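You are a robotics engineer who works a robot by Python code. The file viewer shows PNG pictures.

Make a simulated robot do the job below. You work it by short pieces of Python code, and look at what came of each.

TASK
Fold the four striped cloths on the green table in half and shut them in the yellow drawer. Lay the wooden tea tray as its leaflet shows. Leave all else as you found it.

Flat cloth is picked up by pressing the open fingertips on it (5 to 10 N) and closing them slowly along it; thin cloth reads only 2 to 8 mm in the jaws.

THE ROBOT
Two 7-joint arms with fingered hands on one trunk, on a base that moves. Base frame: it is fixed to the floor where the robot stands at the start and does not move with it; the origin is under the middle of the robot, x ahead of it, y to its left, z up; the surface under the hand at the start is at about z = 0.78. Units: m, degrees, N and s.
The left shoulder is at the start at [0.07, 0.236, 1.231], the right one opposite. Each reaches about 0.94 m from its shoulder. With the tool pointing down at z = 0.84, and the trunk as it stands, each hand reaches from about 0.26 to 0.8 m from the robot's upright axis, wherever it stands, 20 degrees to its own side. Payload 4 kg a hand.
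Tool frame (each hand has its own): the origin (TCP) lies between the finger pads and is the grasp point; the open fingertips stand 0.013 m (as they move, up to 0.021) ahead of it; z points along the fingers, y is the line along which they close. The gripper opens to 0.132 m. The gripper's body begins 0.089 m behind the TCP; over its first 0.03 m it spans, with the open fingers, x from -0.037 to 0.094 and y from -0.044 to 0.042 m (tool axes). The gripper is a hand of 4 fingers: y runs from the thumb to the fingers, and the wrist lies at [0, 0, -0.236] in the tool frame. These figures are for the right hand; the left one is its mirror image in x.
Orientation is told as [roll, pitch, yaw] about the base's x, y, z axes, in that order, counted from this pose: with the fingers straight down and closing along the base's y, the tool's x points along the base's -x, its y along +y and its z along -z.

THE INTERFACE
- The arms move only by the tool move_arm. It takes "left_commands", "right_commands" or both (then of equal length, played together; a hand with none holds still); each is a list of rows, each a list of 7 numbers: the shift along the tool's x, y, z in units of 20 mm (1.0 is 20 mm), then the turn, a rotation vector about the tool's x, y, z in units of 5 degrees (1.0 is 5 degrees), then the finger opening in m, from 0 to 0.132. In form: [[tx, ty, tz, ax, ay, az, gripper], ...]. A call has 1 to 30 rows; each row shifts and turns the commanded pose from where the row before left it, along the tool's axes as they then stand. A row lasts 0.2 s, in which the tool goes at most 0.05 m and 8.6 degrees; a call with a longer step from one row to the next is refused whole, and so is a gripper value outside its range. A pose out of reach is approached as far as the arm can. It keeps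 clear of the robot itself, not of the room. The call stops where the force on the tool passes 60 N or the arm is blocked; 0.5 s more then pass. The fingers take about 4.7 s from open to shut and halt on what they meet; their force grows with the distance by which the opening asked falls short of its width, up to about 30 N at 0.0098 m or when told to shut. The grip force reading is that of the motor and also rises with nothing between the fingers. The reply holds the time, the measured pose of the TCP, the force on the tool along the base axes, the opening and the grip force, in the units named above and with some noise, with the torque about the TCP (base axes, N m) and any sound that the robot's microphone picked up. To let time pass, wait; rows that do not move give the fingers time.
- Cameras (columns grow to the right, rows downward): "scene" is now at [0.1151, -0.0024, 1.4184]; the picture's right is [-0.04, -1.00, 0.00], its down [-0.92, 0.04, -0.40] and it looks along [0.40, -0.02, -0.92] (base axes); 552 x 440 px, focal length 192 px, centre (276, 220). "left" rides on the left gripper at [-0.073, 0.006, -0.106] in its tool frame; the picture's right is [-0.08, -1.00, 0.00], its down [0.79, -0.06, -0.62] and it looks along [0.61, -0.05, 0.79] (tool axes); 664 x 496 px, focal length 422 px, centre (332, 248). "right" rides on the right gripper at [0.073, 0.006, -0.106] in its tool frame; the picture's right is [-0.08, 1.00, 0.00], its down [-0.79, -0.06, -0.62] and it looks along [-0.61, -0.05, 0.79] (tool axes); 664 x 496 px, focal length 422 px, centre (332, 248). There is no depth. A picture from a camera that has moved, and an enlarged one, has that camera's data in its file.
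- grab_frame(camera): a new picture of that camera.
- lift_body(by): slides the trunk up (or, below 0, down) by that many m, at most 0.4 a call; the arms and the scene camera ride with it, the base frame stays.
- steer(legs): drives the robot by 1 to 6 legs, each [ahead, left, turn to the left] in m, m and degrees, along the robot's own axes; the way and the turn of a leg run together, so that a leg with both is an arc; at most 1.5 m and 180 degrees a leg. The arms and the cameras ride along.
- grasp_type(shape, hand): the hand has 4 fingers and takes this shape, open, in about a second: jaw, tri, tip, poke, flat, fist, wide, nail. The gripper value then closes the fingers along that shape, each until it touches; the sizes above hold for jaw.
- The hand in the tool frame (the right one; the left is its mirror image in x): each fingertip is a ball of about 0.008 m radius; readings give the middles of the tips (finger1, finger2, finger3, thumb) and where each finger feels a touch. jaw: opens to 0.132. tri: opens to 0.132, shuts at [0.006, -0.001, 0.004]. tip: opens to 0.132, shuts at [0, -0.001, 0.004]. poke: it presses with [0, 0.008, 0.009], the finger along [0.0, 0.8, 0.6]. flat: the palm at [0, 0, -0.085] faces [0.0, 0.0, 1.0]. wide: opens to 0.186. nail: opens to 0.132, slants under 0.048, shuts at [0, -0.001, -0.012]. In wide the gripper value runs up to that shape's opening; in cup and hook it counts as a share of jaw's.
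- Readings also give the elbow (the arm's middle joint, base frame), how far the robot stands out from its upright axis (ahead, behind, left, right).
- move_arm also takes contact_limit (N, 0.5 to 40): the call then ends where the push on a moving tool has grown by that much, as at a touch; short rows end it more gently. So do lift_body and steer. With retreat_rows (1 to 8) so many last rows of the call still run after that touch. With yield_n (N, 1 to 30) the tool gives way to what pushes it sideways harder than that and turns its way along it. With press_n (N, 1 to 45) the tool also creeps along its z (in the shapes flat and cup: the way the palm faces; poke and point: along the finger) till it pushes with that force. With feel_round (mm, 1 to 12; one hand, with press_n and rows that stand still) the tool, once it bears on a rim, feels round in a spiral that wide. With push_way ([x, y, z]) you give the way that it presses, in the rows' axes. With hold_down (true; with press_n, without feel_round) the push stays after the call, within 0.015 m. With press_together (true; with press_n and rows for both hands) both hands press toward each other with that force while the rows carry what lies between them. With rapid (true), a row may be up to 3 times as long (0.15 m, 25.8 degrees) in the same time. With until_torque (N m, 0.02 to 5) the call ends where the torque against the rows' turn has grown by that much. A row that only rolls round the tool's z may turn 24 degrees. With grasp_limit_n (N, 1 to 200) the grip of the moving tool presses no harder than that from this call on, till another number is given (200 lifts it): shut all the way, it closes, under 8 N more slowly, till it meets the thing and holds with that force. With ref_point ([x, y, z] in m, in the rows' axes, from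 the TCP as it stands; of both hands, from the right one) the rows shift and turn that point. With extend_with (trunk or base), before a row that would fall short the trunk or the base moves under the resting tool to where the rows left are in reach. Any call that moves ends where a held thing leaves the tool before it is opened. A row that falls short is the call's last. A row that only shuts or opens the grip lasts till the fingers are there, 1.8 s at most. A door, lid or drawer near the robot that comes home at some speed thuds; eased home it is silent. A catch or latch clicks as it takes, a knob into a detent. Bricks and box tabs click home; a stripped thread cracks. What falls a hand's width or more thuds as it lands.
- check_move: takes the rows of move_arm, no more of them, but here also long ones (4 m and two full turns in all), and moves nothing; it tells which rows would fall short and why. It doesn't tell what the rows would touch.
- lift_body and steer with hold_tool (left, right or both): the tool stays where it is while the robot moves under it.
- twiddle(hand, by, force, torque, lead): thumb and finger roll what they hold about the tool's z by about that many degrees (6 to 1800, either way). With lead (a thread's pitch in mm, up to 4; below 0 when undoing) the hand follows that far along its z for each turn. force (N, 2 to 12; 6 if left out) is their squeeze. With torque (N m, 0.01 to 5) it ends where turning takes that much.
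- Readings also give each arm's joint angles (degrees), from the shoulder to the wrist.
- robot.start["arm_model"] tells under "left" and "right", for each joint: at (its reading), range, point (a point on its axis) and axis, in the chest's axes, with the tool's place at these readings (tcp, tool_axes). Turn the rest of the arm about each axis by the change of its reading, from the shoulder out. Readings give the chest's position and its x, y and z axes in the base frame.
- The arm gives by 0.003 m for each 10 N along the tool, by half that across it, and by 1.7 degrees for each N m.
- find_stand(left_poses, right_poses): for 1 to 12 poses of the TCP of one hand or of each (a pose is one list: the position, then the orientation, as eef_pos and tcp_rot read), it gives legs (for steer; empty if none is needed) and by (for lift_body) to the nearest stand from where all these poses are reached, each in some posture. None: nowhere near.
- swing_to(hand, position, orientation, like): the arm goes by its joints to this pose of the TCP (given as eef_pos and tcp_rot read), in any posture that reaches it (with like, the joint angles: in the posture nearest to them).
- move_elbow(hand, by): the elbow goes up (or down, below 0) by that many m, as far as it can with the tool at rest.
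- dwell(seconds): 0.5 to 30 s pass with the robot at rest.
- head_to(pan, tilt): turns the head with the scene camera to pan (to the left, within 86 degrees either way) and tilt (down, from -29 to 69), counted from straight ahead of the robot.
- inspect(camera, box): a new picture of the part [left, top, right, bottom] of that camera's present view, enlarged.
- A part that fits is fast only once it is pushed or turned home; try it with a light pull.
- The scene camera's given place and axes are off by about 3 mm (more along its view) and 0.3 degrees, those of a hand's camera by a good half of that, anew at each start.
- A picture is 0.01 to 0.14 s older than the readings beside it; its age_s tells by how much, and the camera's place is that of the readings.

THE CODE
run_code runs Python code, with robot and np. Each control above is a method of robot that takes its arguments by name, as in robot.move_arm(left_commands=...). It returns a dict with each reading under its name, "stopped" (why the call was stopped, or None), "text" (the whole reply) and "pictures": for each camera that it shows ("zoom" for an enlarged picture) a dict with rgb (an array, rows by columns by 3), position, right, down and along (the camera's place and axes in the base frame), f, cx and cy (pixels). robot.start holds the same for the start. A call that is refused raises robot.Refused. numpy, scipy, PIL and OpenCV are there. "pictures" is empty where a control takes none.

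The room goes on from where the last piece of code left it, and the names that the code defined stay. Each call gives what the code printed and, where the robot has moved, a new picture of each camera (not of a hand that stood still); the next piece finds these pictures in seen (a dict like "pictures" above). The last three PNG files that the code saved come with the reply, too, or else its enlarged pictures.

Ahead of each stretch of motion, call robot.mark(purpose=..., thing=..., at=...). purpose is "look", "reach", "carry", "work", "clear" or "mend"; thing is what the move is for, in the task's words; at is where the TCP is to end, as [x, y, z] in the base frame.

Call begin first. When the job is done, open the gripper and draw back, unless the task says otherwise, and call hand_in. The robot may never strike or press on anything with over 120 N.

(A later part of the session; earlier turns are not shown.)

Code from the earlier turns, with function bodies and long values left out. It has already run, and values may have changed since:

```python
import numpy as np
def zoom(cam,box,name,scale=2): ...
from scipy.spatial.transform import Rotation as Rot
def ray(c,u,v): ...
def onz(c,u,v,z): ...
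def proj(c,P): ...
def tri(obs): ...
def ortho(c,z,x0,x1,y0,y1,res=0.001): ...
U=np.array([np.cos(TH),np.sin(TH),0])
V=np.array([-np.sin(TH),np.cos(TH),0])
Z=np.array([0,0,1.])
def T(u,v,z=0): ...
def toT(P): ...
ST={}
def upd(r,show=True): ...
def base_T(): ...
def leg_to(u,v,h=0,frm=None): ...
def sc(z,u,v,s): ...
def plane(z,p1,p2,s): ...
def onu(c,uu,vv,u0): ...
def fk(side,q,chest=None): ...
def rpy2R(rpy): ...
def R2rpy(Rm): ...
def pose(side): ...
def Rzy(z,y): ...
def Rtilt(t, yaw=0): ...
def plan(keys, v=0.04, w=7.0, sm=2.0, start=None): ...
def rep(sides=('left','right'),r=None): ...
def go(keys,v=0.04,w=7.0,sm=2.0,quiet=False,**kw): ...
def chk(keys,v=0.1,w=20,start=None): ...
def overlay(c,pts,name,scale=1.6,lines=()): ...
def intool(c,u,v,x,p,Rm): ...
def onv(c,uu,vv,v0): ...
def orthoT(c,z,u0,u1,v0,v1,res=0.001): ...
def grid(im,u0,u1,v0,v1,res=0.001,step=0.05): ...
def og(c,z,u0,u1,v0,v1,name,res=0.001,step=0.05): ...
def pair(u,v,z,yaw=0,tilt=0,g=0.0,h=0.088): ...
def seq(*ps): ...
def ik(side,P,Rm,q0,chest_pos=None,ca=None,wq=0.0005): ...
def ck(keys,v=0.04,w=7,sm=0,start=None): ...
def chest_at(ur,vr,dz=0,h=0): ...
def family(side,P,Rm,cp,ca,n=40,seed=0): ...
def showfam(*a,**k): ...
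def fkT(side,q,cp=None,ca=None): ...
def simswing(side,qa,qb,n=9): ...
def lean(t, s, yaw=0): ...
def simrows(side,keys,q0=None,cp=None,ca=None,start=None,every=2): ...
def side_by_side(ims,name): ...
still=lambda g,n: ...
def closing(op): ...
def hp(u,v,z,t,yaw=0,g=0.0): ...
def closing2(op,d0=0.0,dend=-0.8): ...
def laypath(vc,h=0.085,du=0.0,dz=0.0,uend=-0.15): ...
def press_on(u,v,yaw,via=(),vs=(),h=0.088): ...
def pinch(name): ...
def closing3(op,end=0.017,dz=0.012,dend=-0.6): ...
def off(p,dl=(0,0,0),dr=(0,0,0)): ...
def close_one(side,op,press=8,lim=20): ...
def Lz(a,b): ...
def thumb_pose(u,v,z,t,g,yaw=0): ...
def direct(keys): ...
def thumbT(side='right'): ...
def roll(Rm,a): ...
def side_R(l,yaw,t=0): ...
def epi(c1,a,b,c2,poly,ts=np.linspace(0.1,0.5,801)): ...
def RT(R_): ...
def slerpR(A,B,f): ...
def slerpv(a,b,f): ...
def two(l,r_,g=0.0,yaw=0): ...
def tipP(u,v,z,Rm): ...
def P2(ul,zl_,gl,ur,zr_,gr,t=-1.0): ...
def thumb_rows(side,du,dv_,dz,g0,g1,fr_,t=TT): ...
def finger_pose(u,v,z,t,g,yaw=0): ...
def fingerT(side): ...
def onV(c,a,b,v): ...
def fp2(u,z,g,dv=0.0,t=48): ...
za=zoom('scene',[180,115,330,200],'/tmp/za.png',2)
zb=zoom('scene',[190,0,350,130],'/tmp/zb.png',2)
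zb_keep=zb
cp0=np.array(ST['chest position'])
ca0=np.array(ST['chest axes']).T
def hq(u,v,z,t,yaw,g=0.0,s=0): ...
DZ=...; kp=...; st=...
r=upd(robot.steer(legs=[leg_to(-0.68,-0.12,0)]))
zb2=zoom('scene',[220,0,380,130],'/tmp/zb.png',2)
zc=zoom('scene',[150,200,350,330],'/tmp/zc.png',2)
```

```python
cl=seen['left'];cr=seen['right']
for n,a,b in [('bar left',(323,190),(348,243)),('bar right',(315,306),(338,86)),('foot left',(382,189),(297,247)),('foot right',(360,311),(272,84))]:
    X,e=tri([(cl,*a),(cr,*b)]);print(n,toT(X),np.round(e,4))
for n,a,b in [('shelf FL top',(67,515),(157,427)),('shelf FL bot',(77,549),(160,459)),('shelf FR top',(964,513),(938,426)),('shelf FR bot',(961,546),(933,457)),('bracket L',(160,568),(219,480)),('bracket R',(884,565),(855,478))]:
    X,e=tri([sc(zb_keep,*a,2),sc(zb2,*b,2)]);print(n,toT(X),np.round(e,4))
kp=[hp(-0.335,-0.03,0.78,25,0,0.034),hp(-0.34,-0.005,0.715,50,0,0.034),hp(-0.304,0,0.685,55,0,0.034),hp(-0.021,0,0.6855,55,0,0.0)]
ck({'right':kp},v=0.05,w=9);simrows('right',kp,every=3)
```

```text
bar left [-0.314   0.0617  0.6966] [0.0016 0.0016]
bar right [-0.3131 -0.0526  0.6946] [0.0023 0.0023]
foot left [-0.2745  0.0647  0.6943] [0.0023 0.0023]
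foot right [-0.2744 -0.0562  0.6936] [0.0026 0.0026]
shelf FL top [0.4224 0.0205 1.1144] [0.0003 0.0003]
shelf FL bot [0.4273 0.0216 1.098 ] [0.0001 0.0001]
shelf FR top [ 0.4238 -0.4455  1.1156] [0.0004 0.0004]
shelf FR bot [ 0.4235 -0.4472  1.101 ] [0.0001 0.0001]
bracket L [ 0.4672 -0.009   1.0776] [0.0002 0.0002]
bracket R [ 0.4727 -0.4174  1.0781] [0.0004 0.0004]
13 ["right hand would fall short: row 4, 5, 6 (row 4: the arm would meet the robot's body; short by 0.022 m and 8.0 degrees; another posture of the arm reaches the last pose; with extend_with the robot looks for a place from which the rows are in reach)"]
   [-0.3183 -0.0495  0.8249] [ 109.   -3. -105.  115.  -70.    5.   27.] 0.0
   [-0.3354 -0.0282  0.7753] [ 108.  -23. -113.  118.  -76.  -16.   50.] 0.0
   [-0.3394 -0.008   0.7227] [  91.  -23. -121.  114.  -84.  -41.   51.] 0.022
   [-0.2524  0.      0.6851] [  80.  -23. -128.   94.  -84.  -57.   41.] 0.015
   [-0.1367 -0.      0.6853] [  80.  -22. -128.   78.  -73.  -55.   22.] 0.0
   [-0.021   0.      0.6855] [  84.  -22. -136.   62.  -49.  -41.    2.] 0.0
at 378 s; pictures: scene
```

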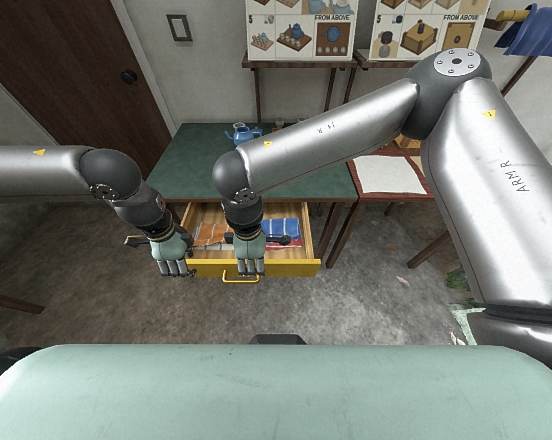

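```python
print('table edge',toT(onz(*sc(zc,200,68,2),0.78)),toT(onz(*sc(zc,1000,69,2),0.78)),'front top',toT(onz(*sc(zc,942,432,2),0.745)),toT(onz(*sc(zc,700,432,2),0.745)),'bar',toT(onz(*sc(zc,505,531,2),0.69)))
kpl=[hp(-0.325,0.09,0.79,20,0,0.034),hp(-0.345,0.02,0.72,48,0,0.034),hp(-0.31,0,0.688,55,0,0.034),hp(-0.027,0,0.688,55,0,0.0)]
ck({'left':kpl},v=0.05,w=9);simrows('left',kpl,every=3)
kpr=[hq(-0.32,-0.09,0.79,22,8),hq(-0.32,-0.115,0.72,48,15),hq(-0.295,-0.115,0.683,58,15),hq(-0.005,-0.115,0.68,60,8)]
ck({'right':kpr},v=0.05,w=9);simrows('right',kpr,every=3)
```

```text
table edge [-0.006   0.2431  0.78  ] [-0.0049 -0.3426  0.78  ] front top [-0.2752 -0.2683  0.745 ] [-0.2756 -0.1227  0.745 ] bar [-0.3161 -0.0023  0.69  ]
12 ['left hand would fall short: row 1, 2, 3, 4, 5, 6, 7, 8, 9, 10 (row 1: joint 4, 5 at its end (1 is at the shoulder); short by 0.006 m and 2.0 degrees; another posture of the arm reaches the last pose; with extend_with the robot looks for a place from which the rows are in reach)']
   [-0.3169  0.1187  0.8233] [ 116.   55. -120.  143.  -73.   -5.   -4.] 0.0
   [-0.3299  0.0727  0.7727] [  92.   37. -114.  144.  -84.  -37.   19.] 0.028
   [-0.3442  0.0229  0.7229] [ 100.  -23. -147.  143.  -84.  -48.   86.] 0.016
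   [-0.2544 -0.      0.688 ] [  89.   -2. -147.  125.  -84.  -71.   59.] 0.014
   [-0.1407 -0.      0.688 ] [  93.    4. -147.  113.  -54.  -69.   23.] 0.0
   [-0.027 -0.     0.688] [  95.   11. -147.   97.  -23.  -55.  -13.] 0.0
13 ["right hand would fall short: row 5, 6, 7, 8 (row 5: the arm would meet the robot's body; short by 0.011 m and 4.0 degrees; another posture of the arm reaches the last pose; with extend_with the robot looks for a place from which the rows are in reach)"]
   [-0.3145 -0.0665  0.8261] [ 109.    0. -106.  118.  -70.    4.   24.] 0.0
   [-0.32   -0.094   0.7788] [ 108.   -9. -116.  131.  -73.  -25.   39.] 0.0
   [-0.32   -0.1134  0.7246] [  97.  -23. -136.  130.  -84.  -54.   61.] 0.008
   [-0.2432 -0.115   0.6825] [  86.  -21. -147.  113.  -84.  -69.   57.] 0.007
   [-0.1241 -0.115   0.6812] [  92.   -9. -147.  102.  -44.  -67.   13.] 0.0
   [-0.005 -0.115  0.68 ] [  90.   -4. -147.   83.  -22.  -54.  -12.] 0.0
at 378 s; pictures: scene
```

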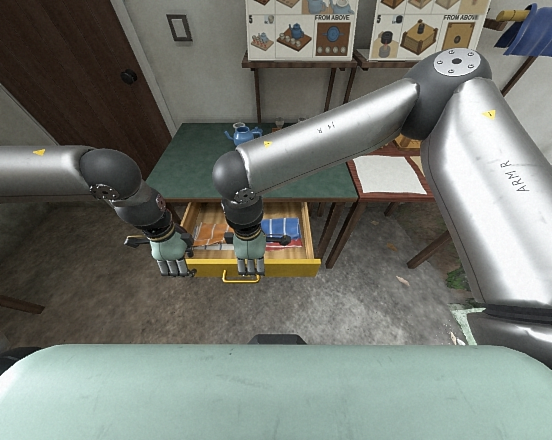

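```python
for t0,s0,yw in [(35,0,0),(40,0,0),(45,10,0),(45,0,10),(50,20,0)]:
    kpr=[hq(-0.325,-0.09,0.79,t0*0.5,yw/2,s=s0/2),hq(-0.33,-0.112,0.72,t0,yw,s=s0),hq(-0.315,-0.115,0.682,t0,yw,s=s0),hq(-0.01,-0.115,0.678,55,0)]
    print(t0,s0,yw,end=' ');ck({'right':kpr},v=0.04,w=8)
simrows('right',kpr,every=3)
```

```text
35 0 0 14 ['every row is in reach']
40 0 0 14 ["right hand would fall short: row 5 (row 5: the arm would meet the robot's body; short by 0.028 m and 7.0 degrees; another posture of the arm reaches the last pose; with extend_with the robot looks for a place from which the rows are in reach)"]
45 10 0 15 ["right hand would fall short: row 5, 6 (row 5: the arm would meet the robot's body; short by 0.011 m and 3.0 degrees; another posture of the arm reaches the last pose; with extend_with the robot looks for a place from which the rows are in reach)"]
45 0 10 15 ["right hand would fall short: row 5, 6 (row 5: the arm would meet the robot's body; short by 0.011 m and 3.0 degrees; another posture of the arm reaches the last pose; with extend_with the robot looks for a place from which the rows are in reach)"]
50 20 0 16 ["right hand would fall short: row 6, 7 (row 6: the arm can't take that pose from this posture; short by 0.021 m and 8.0 degrees; another posture of the arm reaches the last pose; with extend_with the robot looks for a place from which the rows are in reach)"]
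   [-0.3153 -0.065   0.8286] [ 109.    2. -105.  119.  -69.    3.   27.] 0.0
   [-0.3249 -0.0898  0.7903] [ 107.   -4. -114.  134.  -72.  -29.   49.] 0.0
   [-0.3287 -0.1064  0.7378] [  99.  -23. -134.  133.  -84.  -54.   84.] 0.008
   [-0.2796 -0.115   0.6815] [  88.  -23. -146.  118.  -84.  -64.   82.] 0.007
   [-0.1641 -0.115   0.68  ] [  94.  -18. -147.  106.  -60.  -58.   48.] 0.0
   [-0.0485 -0.115   0.6785] [  93.  -12. -147.   87.  -43.  -48.   16.] 0.0
   [-0.01  -0.115  0.678] [  92.  -12. -147.   79.  -40.  -44.    8.] 0.0
at 378 s; pictures: scene
```

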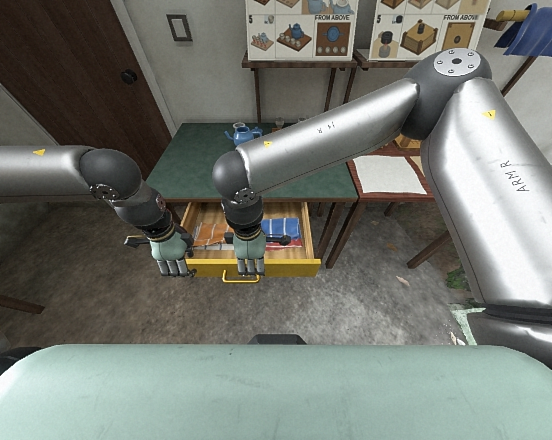

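```python
kpr=[hp(-0.335,-0.09,0.795,14,0,0.0),hp(-0.334,-0.112,0.725,29,0,0.0),hp(-0.32,-0.115,0.682,33,0,0.0),hp(-0.295,-0.115,0.68,34,0,0.0),hp(-0.055,-0.115,0.678,45,0,0.0)]
ck({'right':kpr})
robot.mark(purpose='reach',thing='yellow drawer',at=list(kpr[2][0]))
r=go({'right':kpr[:3]},v=[0.018,0.022,0.018],w=6,sm=2)
if not r['stopped']:
    robot.mark(purpose='work',thing='yellow drawer',at=list(T(-0.02,-0.115,0.678)))
    r=go({'right':kpr[3:]},v=[0.008,0.02],w=6,sm=3)
zc=zoom('scene',[170,180,350,300],'/tmp/zc.png',2)
```

```text
12 ['every row is in reach']
  | right joints allow a turn about the tool's z of: [110.0, -230.0]
right T [-0.3194 -0.1157  0.6814] rpyT [-32.7   0.1  89.9] F [-0.2  0.3  0. ] w 0.0 gf 2.4 q [94.7, -22.4, -133.1, 120.8, -76.7, -38.0, 58.9] elb [-0.2978 -0.2035  1.137 ]
t 381.1 base [-0.6801 -0.124   0.    ] chest z 1.1319
  | right_touch: [[0.0234, -0.0011, 0.013], -, -, [0.0007, -0.0035, 0.0051]]
  | right joints allow a turn about the tool's z of: [360.0, -180.0]
right T [-0.0617 -0.1146  0.6795] rpyT [-45.4  -0.3  90.1] F [-15.6  -1.7   1.2] w 0.0 gf 5.1 q [87.0, 2.1, -126.6, 89.0, -49.7, -47.8, -4.4] elb [-0.2646 -0.3447  1.0942]
t 385.4 base [-0.6801 -0.124   0.    ] chest z 1.1301
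at 385 s; pictures: scene, right, zc.png
```

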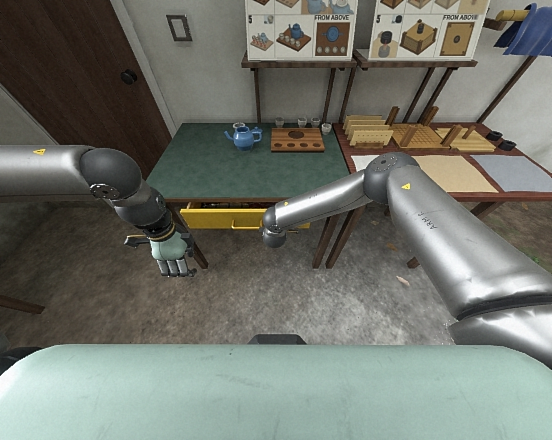

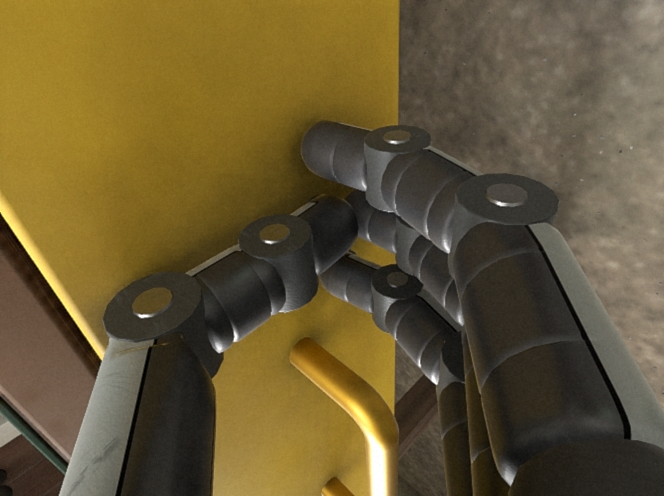

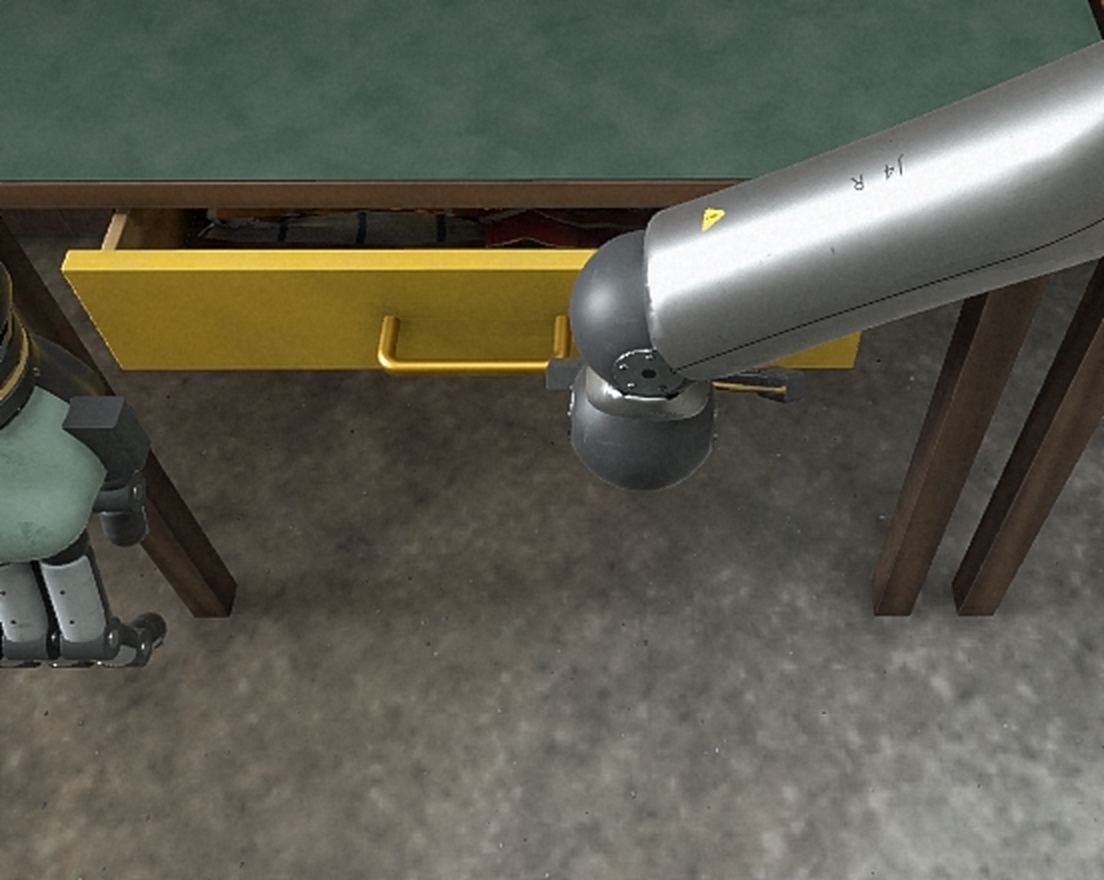

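```python
robot.mark(purpose='work',thing='yellow drawer',at=list(T(-0.008,-0.115,0.678)))
kk={'right':[hp(-0.025,-0.115,0.678,54,0,0.0),hp(0.008,-0.115,0.678,55,0,0.0)]}
r=go(kk,v=0.005,w=3,sm=0,contact_limit=12)
zc=zoom('scene',[170,180,350,300],'/tmp/zc.png',2)
```

```text
STOPPED: stopped in row 14 (right hand): the force on the tool changed by as much as was asked; the commanded pose now lies on the row's line, as far along as the tool got
  | right_touch: [[0.022, -0.001, 0.013], -, -, -]
  | right joints allow a turn about the tool's z of: [300.0, -170.0]
  | heard: thud
  | stopped in row 14 (right hand): the force on the tool changed by as much as was asked; the commanded pose now lies on the row's line, as far along as the tool got
right T [-0.0007 -0.1156  0.6755] rpyT [-54.1   0.6  89.9] F [-5.6  0.6 -0.7] w 0.0 gf 5.4 q [82.4, 1.9, -127.4, 78.6, -37.5, -53.6, -18.2] elb [-0.2674 -0.3441  1.0661]
t 388.9 base [-0.6796 -0.124   0.1   ] chest z 1.1307
at 389 s; pictures: scene, right, zc.png
```

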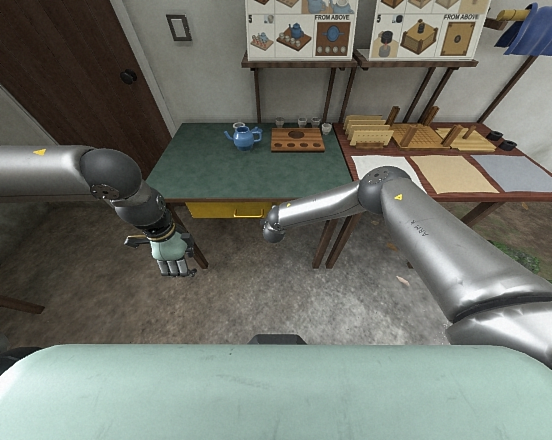

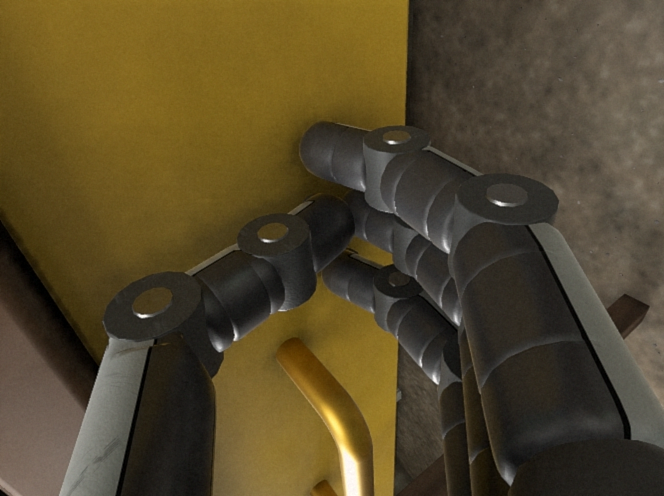

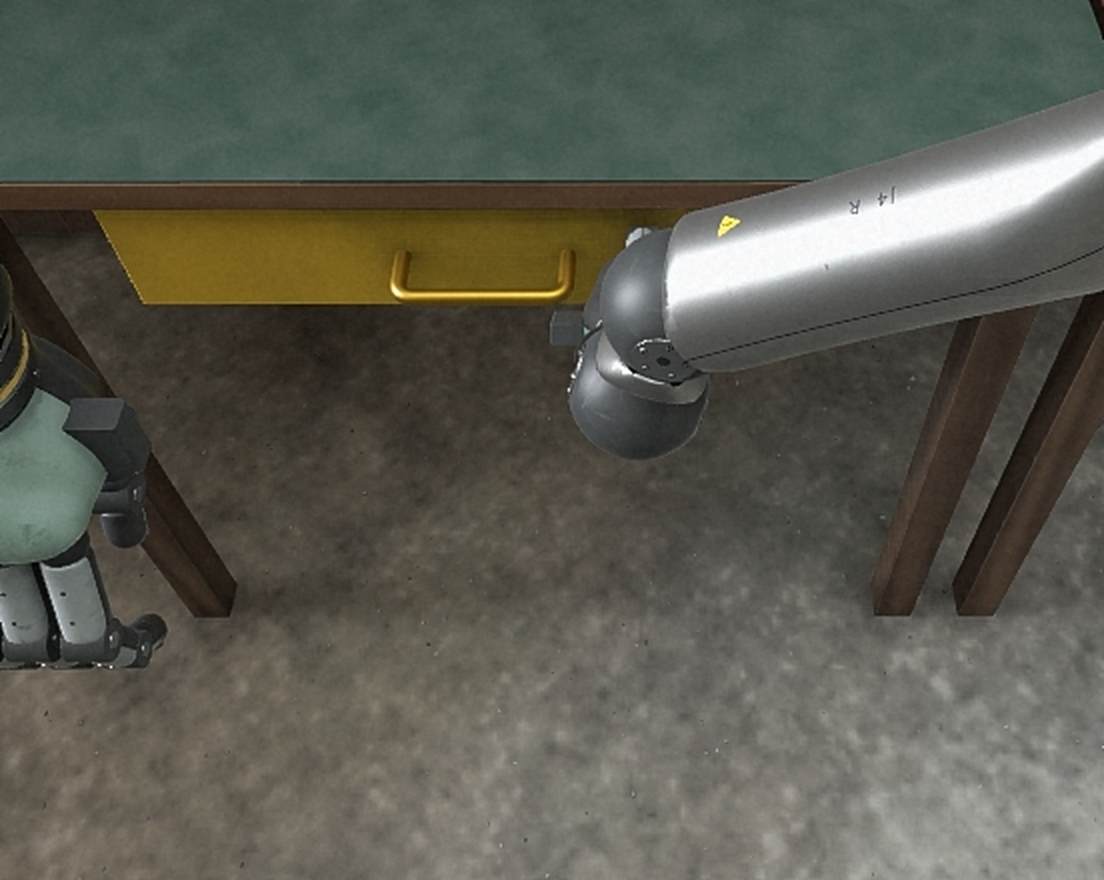

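```python
print('bar',toT(onz(*sc(zc,482,295,2),0.69)),'table edge',toT(onz(*sc(zc,482,181,2),0.78)))
def Rh(side,t,psi):
    t=np.radians(t);a=np.radians(psi)
    f=np.cos(a)*U+np.sin(a)*V;l=-np.sin(a)*U+np.cos(a)*V
    return Rzy(np.sin(t)*f-np.cos(t)*Z,l if side=='left' else -l)
print(RT(Rh('right',40,0)))
kr_=[hp(-0.05,-0.12,0.685,50,0,0.0),(T(-0.10,-0.19,0.76),slerpR(Rtilt(40),Rh('right',30,10),0.25),0.03),(T(-0.16,-0.31,0.87),slerpR(Rtilt(30),Rh('right',25,10),0.6),0.07),(T(-0.20,-0.42,0.92),Rh('right',25,10),0.07)]
ck({'right':kr_});q=simrows('right',kr_,every=3)
```

```text
bar [-0.0292 -0.0014  0.69  ] table edge [-0.0055 -0.0093  0.78  ]
[[ 0.766  -0.      0.6428]
 [-0.     -1.     -0.    ]
 [ 0.6428  0.     -0.766 ]]
16 ['every row is in reach']
   [-0.0395 -0.1191  0.683 ] [  83.    5. -124.   86.  -44.  -55.  -14.] 0.0
   [-0.0853 -0.1694  0.7379] [  95.   15. -124.  106.  -51.  -45.  -23.] 0.0
   [-0.1216 -0.2332  0.7996] [ 108.   28. -126.  120.  -52.  -33.  -43.] 0.0
   [-0.1565 -0.303   0.8636] [ 122.   42. -127.  129.  -56.  -18.  -67.] 0.0
   [-0.1789 -0.3621  0.8937] [ 131.   55. -130.  133.  -59.  -11.  -97.] 0.0
   [-0.2  -0.42  0.92] [ 140.   68. -132.  134.  -66.   -4. -127.] 0.0
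at 389 s; pictures: scene
```

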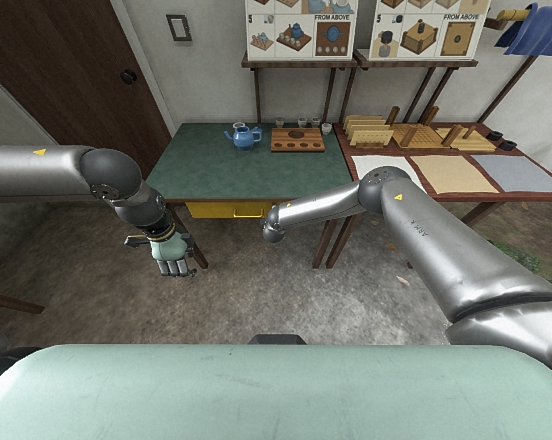

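```python
cpB=np.array(ST['chest position'])+(-0.19-base_T()[0])*U;ca0=np.array(ST['chest axes']).T
def joints_T(side,q,cp,ca):
    P,Rt,pts=fk(side,np.array(q,float));return np.array([toT(cp+ca@p) for p in pts])
print(joints_T('right',ST['right_joint angles'],np.array(ST['chest position']),ca0))
```

```text
[[-0.612  -0.2828  1.1313]
 [-0.6119 -0.356   1.1314]
 [-0.5087 -0.3594  1.1177]
 [-0.2694 -0.3424  1.0668]
 [-0.1987 -0.1322  0.8927]
 [-0.1957 -0.1133  0.8165]
 [-0.151  -0.1137  0.7845]]
at 389 s; pictures: none, as the robot has not moved
```

```python
def showfam(side,P,Rm,cp,n=24):
    F=family(side,P,Rm,cp,ca0,n)
    last=None
    for el_z,el_y,q,m in F:
        if last is not None and abs(el_z-last)<0.03: continue
        last=el_z;J=joints_T(side,q,cp,ca0)
        print('   ',np.round(q),'margin %.0f'%m,'elbow',J[3].round(2),'j5',J[4].round(2),'j6',J[5].round(2),'j7',J[6].round(2))
    if not F: print('    none')
for n,s,P,Rm in [('cup -0.27','right',T(0.585,-0.27,0.815),Rh('right',42,30)),('cup -0.345','right',T(0.585,-0.345,0.815),Rh('right',42,15)),('place -0.2','right',T(0.35,-0.2,0.825),Rh('right',42,25)),
                 ('cup -0.138','left',T(0.585,-0.138,0.815),Rh('left',42,-35)),('pot pick','left',T(0.371,0.044,0.835),Rtilt(28)),('pot place','left',T(0.455,-0.233,0.845),Rtilt(28)),
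                 ('strainer','left',T(0.5,0.083,0.835),Rh('left',55,-5)),('str place','left',T(0.455,-0.233,0.94),Rh('left',55,-25))]:
    print(n);showfam(s,P,Rm,cpB)
```

```text
cup -0.27
    [ 39. -14.  22.  77. -24. -79.  68.] margin 9 elbow [ 0.12 -0.28  0.89] j5 [ 0.38 -0.36  0.95] j6 [ 0.45 -0.35  0.99] j7 [ 0.48 -0.33  0.95]
    [ 51.  23. -28.  69. -62. -39. 148.] margin 22 elbow [ 0.15 -0.48  0.95] j5 [ 0.42 -0.42  1.02] j6 [ 0.45 -0.35  0.99] j7 [ 0.48 -0.33  0.95]
    [ 70.  35. -70.  73. -49. -17. 172.] margin 0 elbow [ 0.17 -0.53  1.04] j5 [ 0.41 -0.39  1.04] j6 [ 0.45 -0.35  0.99] j7 [ 0.48 -0.33  0.95]
    [  87.   36. -101.   75.  -36.   -6. -172.] margin 0 elbow [ 0.18 -0.53  1.11] j5 [ 0.41 -0.38  1.05] j6 [ 0.45 -0.35  0.99] j7 [ 0.48 -0.33  0.95]
    [  98.   32. -121.   77.  -25.   -1. -160.] margin 12 elbow [ 0.19 -0.52  1.16] j5 [ 0.4  -0.38  1.05] j6 [ 0.45 -0.35  0.99] j7 [ 0.48 -0.33  0.95]
    [105. -23. 135.  72.  50. -17. -82.] margin 0 elbow [ 0.2  -0.24  1.19] j5 [ 0.42 -0.36  1.06] j6 [ 0.45 -0.35  0.99] j7 [ 0.48 -0.33  0.95]
cup -0.345
    [ 36.  -9.  17.  82. -11. -77.  72.] margin 14 elbow [ 0.1  -0.31  0.87] j5 [ 0.36 -0.38  0.96] j6 [ 0.43 -0.39  0.99] j7 [ 0.47 -0.38  0.95]
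    [ 47.  27. -24.  75. -59. -47. 156.] margin 16 elbow [ 0.13 -0.5   0.94] j5 [ 0.39 -0.45  1.01] j6 [ 0.43 -0.39  0.99] j7 [ 0.47 -0.38  0.95]
    [ 58.  36. -49.  76. -54. -34. 172.] margin 0 elbow [ 0.14 -0.54  0.99] j5 [ 0.4  -0.44  1.04] j6 [ 0.43 -0.39  0.99] j7 [ 0.47 -0.38  0.95]
    [  75.   42.  -80.   78.  -45.  -21. -172.] margin 0 elbow [ 0.15 -0.56  1.07] j5 [ 0.4  -0.43  1.05] j6 [ 0.43 -0.39  0.99] j7 [ 0.47 -0.38  0.95]
    [  87.   41. -100.   79.  -38.  -15. -162.] margin 10 elbow [ 0.16 -0.56  1.11] j5 [ 0.39 -0.42  1.05] j6 [ 0.43 -0.39  0.99] j7 [ 0.47 -0.38  0.95]
    [  95.   39. -114.   80.  -32.  -12. -155.] margin 17 elbow [ 0.16 -0.55  1.14] j5 [ 0.39 -0.41  1.05] j6 [ 0.43 -0.39  0.99] j7 [ 0.47 -0.38  0.95]
    [105. -23. 133.  79.  43. -19. -72.] margin 0 elbow [ 0.2  -0.24  1.2 ] j5 [ 0.4  -0.39  1.06] j6 [ 0.43 -0.39  0.99] j7 [ 0.47 -0.38  0.95]
place -0.2
    [  2.  -7. -17. 128.  21. -91.  59.] margin 16 elbow [-0.08 -0.3   0.79] j5 [ 0.14 -0.25  0.95] j6 [ 0.21 -0.27  1.  ] j7 [ 0.24 -0.25  0.96]
    [  43.   35.  -44.  124.  -84.  -53. -150.] margin 0 elbow [ 0.1  -0.54  0.93] j5 [ 0.22 -0.32  1.06] j6 [ 0.21 -0.27  1.  ] j7 [ 0.24 -0.25  0.96]
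    [  61.   44.  -68.  126.  -69.  -47. -144.] margin 15 elbow [ 0.12 -0.57  1.01] j5 [ 0.22 -0.31  1.06] j6 [ 0.21 -0.27  1.  ] j7 [ 0.24 -0.25  0.96]
    [  86.   45.  -99.  127.  -53.  -42. -137.] margin 17 elbow [ 0.15 -0.58  1.11] j5 [ 0.21 -0.31  1.07] j6 [ 0.21 -0.27  1.  ] j7 [ 0.24 -0.25  0.96]
    [ -66.  147.   46.  128.  -31.  -37. -127.] margin 0 elbow [ 0.16 -0.53  1.24] j5 [ 0.21 -0.3   1.07] j6 [ 0.21 -0.27  1.  ] j7 [ 0.24 -0.25  0.96]
cup -0.138
    [ 40. -23.   5.  69.   2. -72.  56.] margin 0 elbow [ 0.11 -0.02  0.9 ] j5 [ 0.38 -0.05  0.97] j6 [ 0.46 -0.05  0.99] j7 [ 0.49 -0.07  0.95]
    [ 72.  15. -71.  62. -49. -22. 172.] margin 0 elbow [0.21 0.18 1.03] j5 [0.43 0.01 1.04] j6 [ 0.46 -0.05  0.99] j7 [ 0.49 -0.07  0.95]
    [  84.   16.  -94.   65.  -40.  -11. -172.] margin 0 elbow [0.22 0.18 1.09] j5 [ 0.42 -0.01  1.05] j6 [ 0.46 -0.05  0.99] j7 [ 0.49 -0.07  0.95]
    [  98.   11. -124.   68.  -25.   -1. -150.] margin 22 elbow [0.22 0.16 1.16] j5 [ 0.41 -0.02  1.05] j6 [ 0.46 -0.05  0.99] j7 [ 0.49 -0.07  0.95]
pot pick
    [  16.    1.  -11.  122.   -5. -109. -165.] margin 6 elbow [0.   0.11 0.8 ] j5 [0.21 0.06 0.99] j6 [0.26 0.04 1.04] j7 [0.29 0.04 1.  ]
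    [  18.  -23.   14.  119.  -56. -114. -145.] margin 0 elbow [ 0.01 -0.01  0.83] j5 [0.22 0.09 0.99] j6 [0.26 0.04 1.04] j7 [0.29 0.04 1.  ]
    [ 86.  41. -87. 116. -84. -29. -17.] margin 0 elbow [0.16 0.32 1.11] j5 [0.26 0.05 1.12] j6 [0.26 0.04 1.04] j7 [0.29 0.04 1.  ]
    [-66. 146.  57. 119. -59. -19. -10.] margin 0 elbow [0.16 0.29 1.24] j5 [0.25 0.05 1.12] j6 [0.26 0.04 1.04] j7 [0.29 0.04 1.  ]
    [ 130.   19. -147.  121.  -37.  -13.   -2.] margin 0 elbow [0.15 0.22 1.32] j5 [0.24 0.04 1.12] j6 [0.26 0.04 1.04] j7 [0.29 0.04 1.  ]
pot place
    [  43.  -15.  -37.   78.  -14.  -99. -127.] margin 8 elbow [0.12 0.01 0.91] j5 [ 0.31 -0.17  1.02] j6 [ 0.34 -0.23  1.05] j7 [ 0.37 -0.23  1.01]
    [  51.  -17.  -55.   68.   65. -101.  172.] margin 0 elbow [ 0.14 -0.01  0.94] j5 [ 0.28 -0.24  1.01] j6 [ 0.34 -0.23  1.05] j7 [ 0.37 -0.23  1.01]
    [ 85.  -8. -81.  60. -84. -35. -26.] margin 0 elbow [0.22 0.03 1.11] j5 [ 0.35 -0.21  1.13] j6 [ 0.34 -0.23  1.05] j7 [ 0.37 -0.23  1.01]
    [ 121.  -23. -142.   75.  -39.   15.   14.] margin 0 elbow [ 0.16 -0.04  1.27] j5 [ 0.29 -0.23  1.11] j6 [ 0.34 -0.23  1.05] j7 [ 0.37 -0.23  1.01]
strainer
    [ 14. -12.   5. 109.   5. -68.  71.] margin 11 elbow [-0.01  0.05  0.81] j5 [0.24 0.08 0.93] j6 [0.31 0.1  0.97] j7 [0.35 0.1  0.94]
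    [ 26.  33. -24. 108. -35. -60. 157.] margin 15 elbow [0.03 0.29 0.87] j5 [0.26 0.17 0.97] j6 [0.31 0.1  0.97] j7 [0.35 0.1  0.94]
    [ 35.  42. -39. 108. -35. -56. 172.] margin 0 elbow [0.05 0.33 0.93] j5 [0.27 0.17 0.99] j6 [0.31 0.1  0.97] j7 [0.35 0.1  0.94]
    [  53.   50.  -63.  108.  -33.  -52. -172.] margin 0 elbow [0.08 0.36 1.  ] j5 [0.28 0.16 1.01] j6 [0.31 0.1  0.97] j7 [0.35 0.1  0.94]
    [  63.   52.  -76.  108.  -32.  -50. -165.] margin 7 elbow [0.09 0.37 1.03] j5 [0.28 0.16 1.01] j6 [0.31 0.1  0.97] j7 [0.35 0.1  0.94]
    [  86.   51. -104.  109.  -27.  -46. -152.] margin 20 elbow [0.12 0.37 1.1 ] j5 [0.28 0.15 1.02] j6 [0.31 0.1  0.97] j7 [0.35 0.1  0.94]
    [ -66.  145.   35.  109.  -16.  -41. -128.] margin 0 elbow [0.16 0.3  1.23] j5 [0.28 0.13 1.04] j6 [0.31 0.1  0.97] j7 [0.35 0.1  0.94]
str place
    [ 32.  -8. -38. 104.   7. -80. 100.] margin 15 elbow [0.08 0.05 0.85] j5 [ 0.24 -0.12  1.02] j6 [ 0.28 -0.15  1.08] j7 [ 0.32 -0.17  1.04]
    [ 45.   0. -37. 100. -55. -75. 167.] margin 5 elbow [0.14 0.1  0.9 ] j5 [ 0.29 -0.07  1.07] j6 [ 0.28 -0.15  1.08] j7 [ 0.32 -0.17  1.04]
    [  55.    6.  -46.   98.  -65.  -69. -172.] margin 0 elbow [0.17 0.13 0.95] j5 [ 0.29 -0.08  1.1 ] j6 [ 0.28 -0.15  1.08] j7 [ 0.32 -0.17  1.04]
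    [  80.   14.  -77.   99.  -61.  -51. -143.] margin 23 elbow [0.22 0.17 1.08] j5 [ 0.28 -0.1   1.13] j6 [ 0.28 -0.15  1.08] j7 [ 0.32 -0.17  1.04]
    [  89.   14.  -88.  100.  -57.  -45. -135.] margin 27 elbow [0.22 0.17 1.13] j5 [ 0.28 -0.11  1.14] j6 [ 0.28 -0.15  1.08] j7 [ 0.32 -0.17  1.04]
    [  95.   14.  -94.  100.  -54.  -42. -130.] margin 30 elbow [0.22 0.17 1.16] j5 [ 0.27 -0.11  1.14] j6 [ 0.28 -0.15  1.08] j7 [ 0.32 -0.17  1.04]
    [ 107.   10. -109.  101.  -46.  -36. -120.] margin 33 elbow [0.21 0.15 1.22] j5 [ 0.26 -0.12  1.14] j6 [ 0.28 -0.15  1.08] j7 [ 0.32 -0.17  1.04]
    [ 113.    7. -116.  102.  -42.  -33. -115.] margin 30 elbow [0.2  0.13 1.26] j5 [ 0.26 -0.12  1.15] j6 [ 0.28 -0.15  1.08] j7 [ 0.32 -0.17  1.04]
    [ 138.  -16. -147.  103.  -16.  -23.  -88.] margin 0 elbow [0.12 0.   1.36] j5 [ 0.24 -0.13  1.14] j6 [ 0.28 -0.15  1.08] j7 [ 0.32 -0.17  1.04]
at 389 s; pictures: none, as the robot has not moved
```

```python
robot.mark(purpose='clear',thing='yellow drawer',at=list(kr_[-1][0]))
r=go({'right':kr_},v=[0.025,0.035,0.04,0.04],w=8,sm=2)
if not r['stopped']:
    robot.mark(purpose='reach',thing='teapot',at=list(T(0.371,0.044,0.835)))
    r=upd(robot.steer(legs=[leg_to(-0.19,-0.12,0)]));rep(r=r)
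    S2=robot.grab_frame(camera='scene')['pictures']['scene']
```

```text
| right joints allow a turn about the tool's z of: [300.0, -40.0]
right T [-0.2006 -0.4216  0.9177] rpyT [  -0.8   25.7 -170.4] F [-0.5  0.4 -0.2] w 0.0698 gf 0.0 q [132.5, 71.4, -122.4, 135.2, -70.4, -5.2, -127.8] elb [-0.4989 -0.6779  1.211 ]
t 393.5 base [-0.6801 -0.124   0.    ] chest z 1.1312
left T [0.1764 0.1362 0.84  ] rpyT [-0.2 -0.3 90.6] F [ 0.6 -0.3 -0.7] w 0.0338 gf 0.0 q [118.9, 56.4, -119.0, 138.9, -75.6, 6.4, -10.2] elb [0.0715 0.3922 1.222 ]
right T [ 0.2886 -0.4167  0.917 ] rpyT [  -0.8   25.6 -170.4] F [-0.2  0.4 -0.1] w 0.0698 gf 0.1 q [132.7, 71.6, -122.4, 135.5, -70.6, -5.1, -127.7] elb [-0.0116 -0.6742  1.2109]
t 396.5 base [-0.1935 -0.118   0.2   ] chest z 1.1315
at 396 s; pictures: scene, right, left
```

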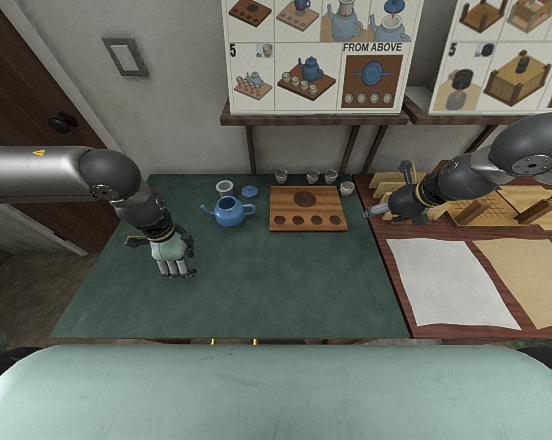

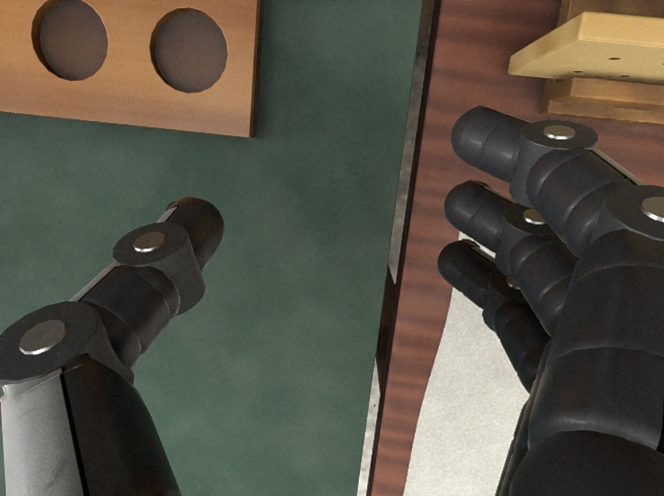

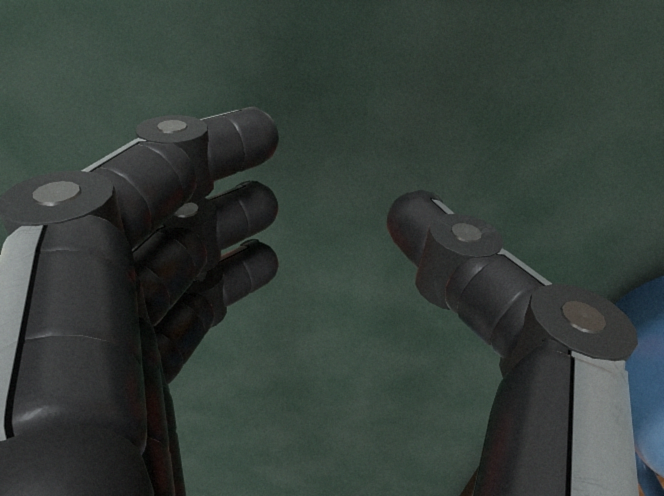

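```python
zp=zoom('scene',[194,172,264,232],'/tmp/zp.png',2.2)
zt=zoom('scene',[262,160,362,240],'/tmp/zt.png',2.2)
zlf=zoom('scene',[220,0,420,125],'/tmp/zlf.png',2.2)
print(toT(zp['position']),zp['f'],zt['f'])
```

```text
[-0.0614 -0.1179  1.3353] 1404.1 1053.1
at 396 s; pictures: zp.png, zt.png, zlf.png
```

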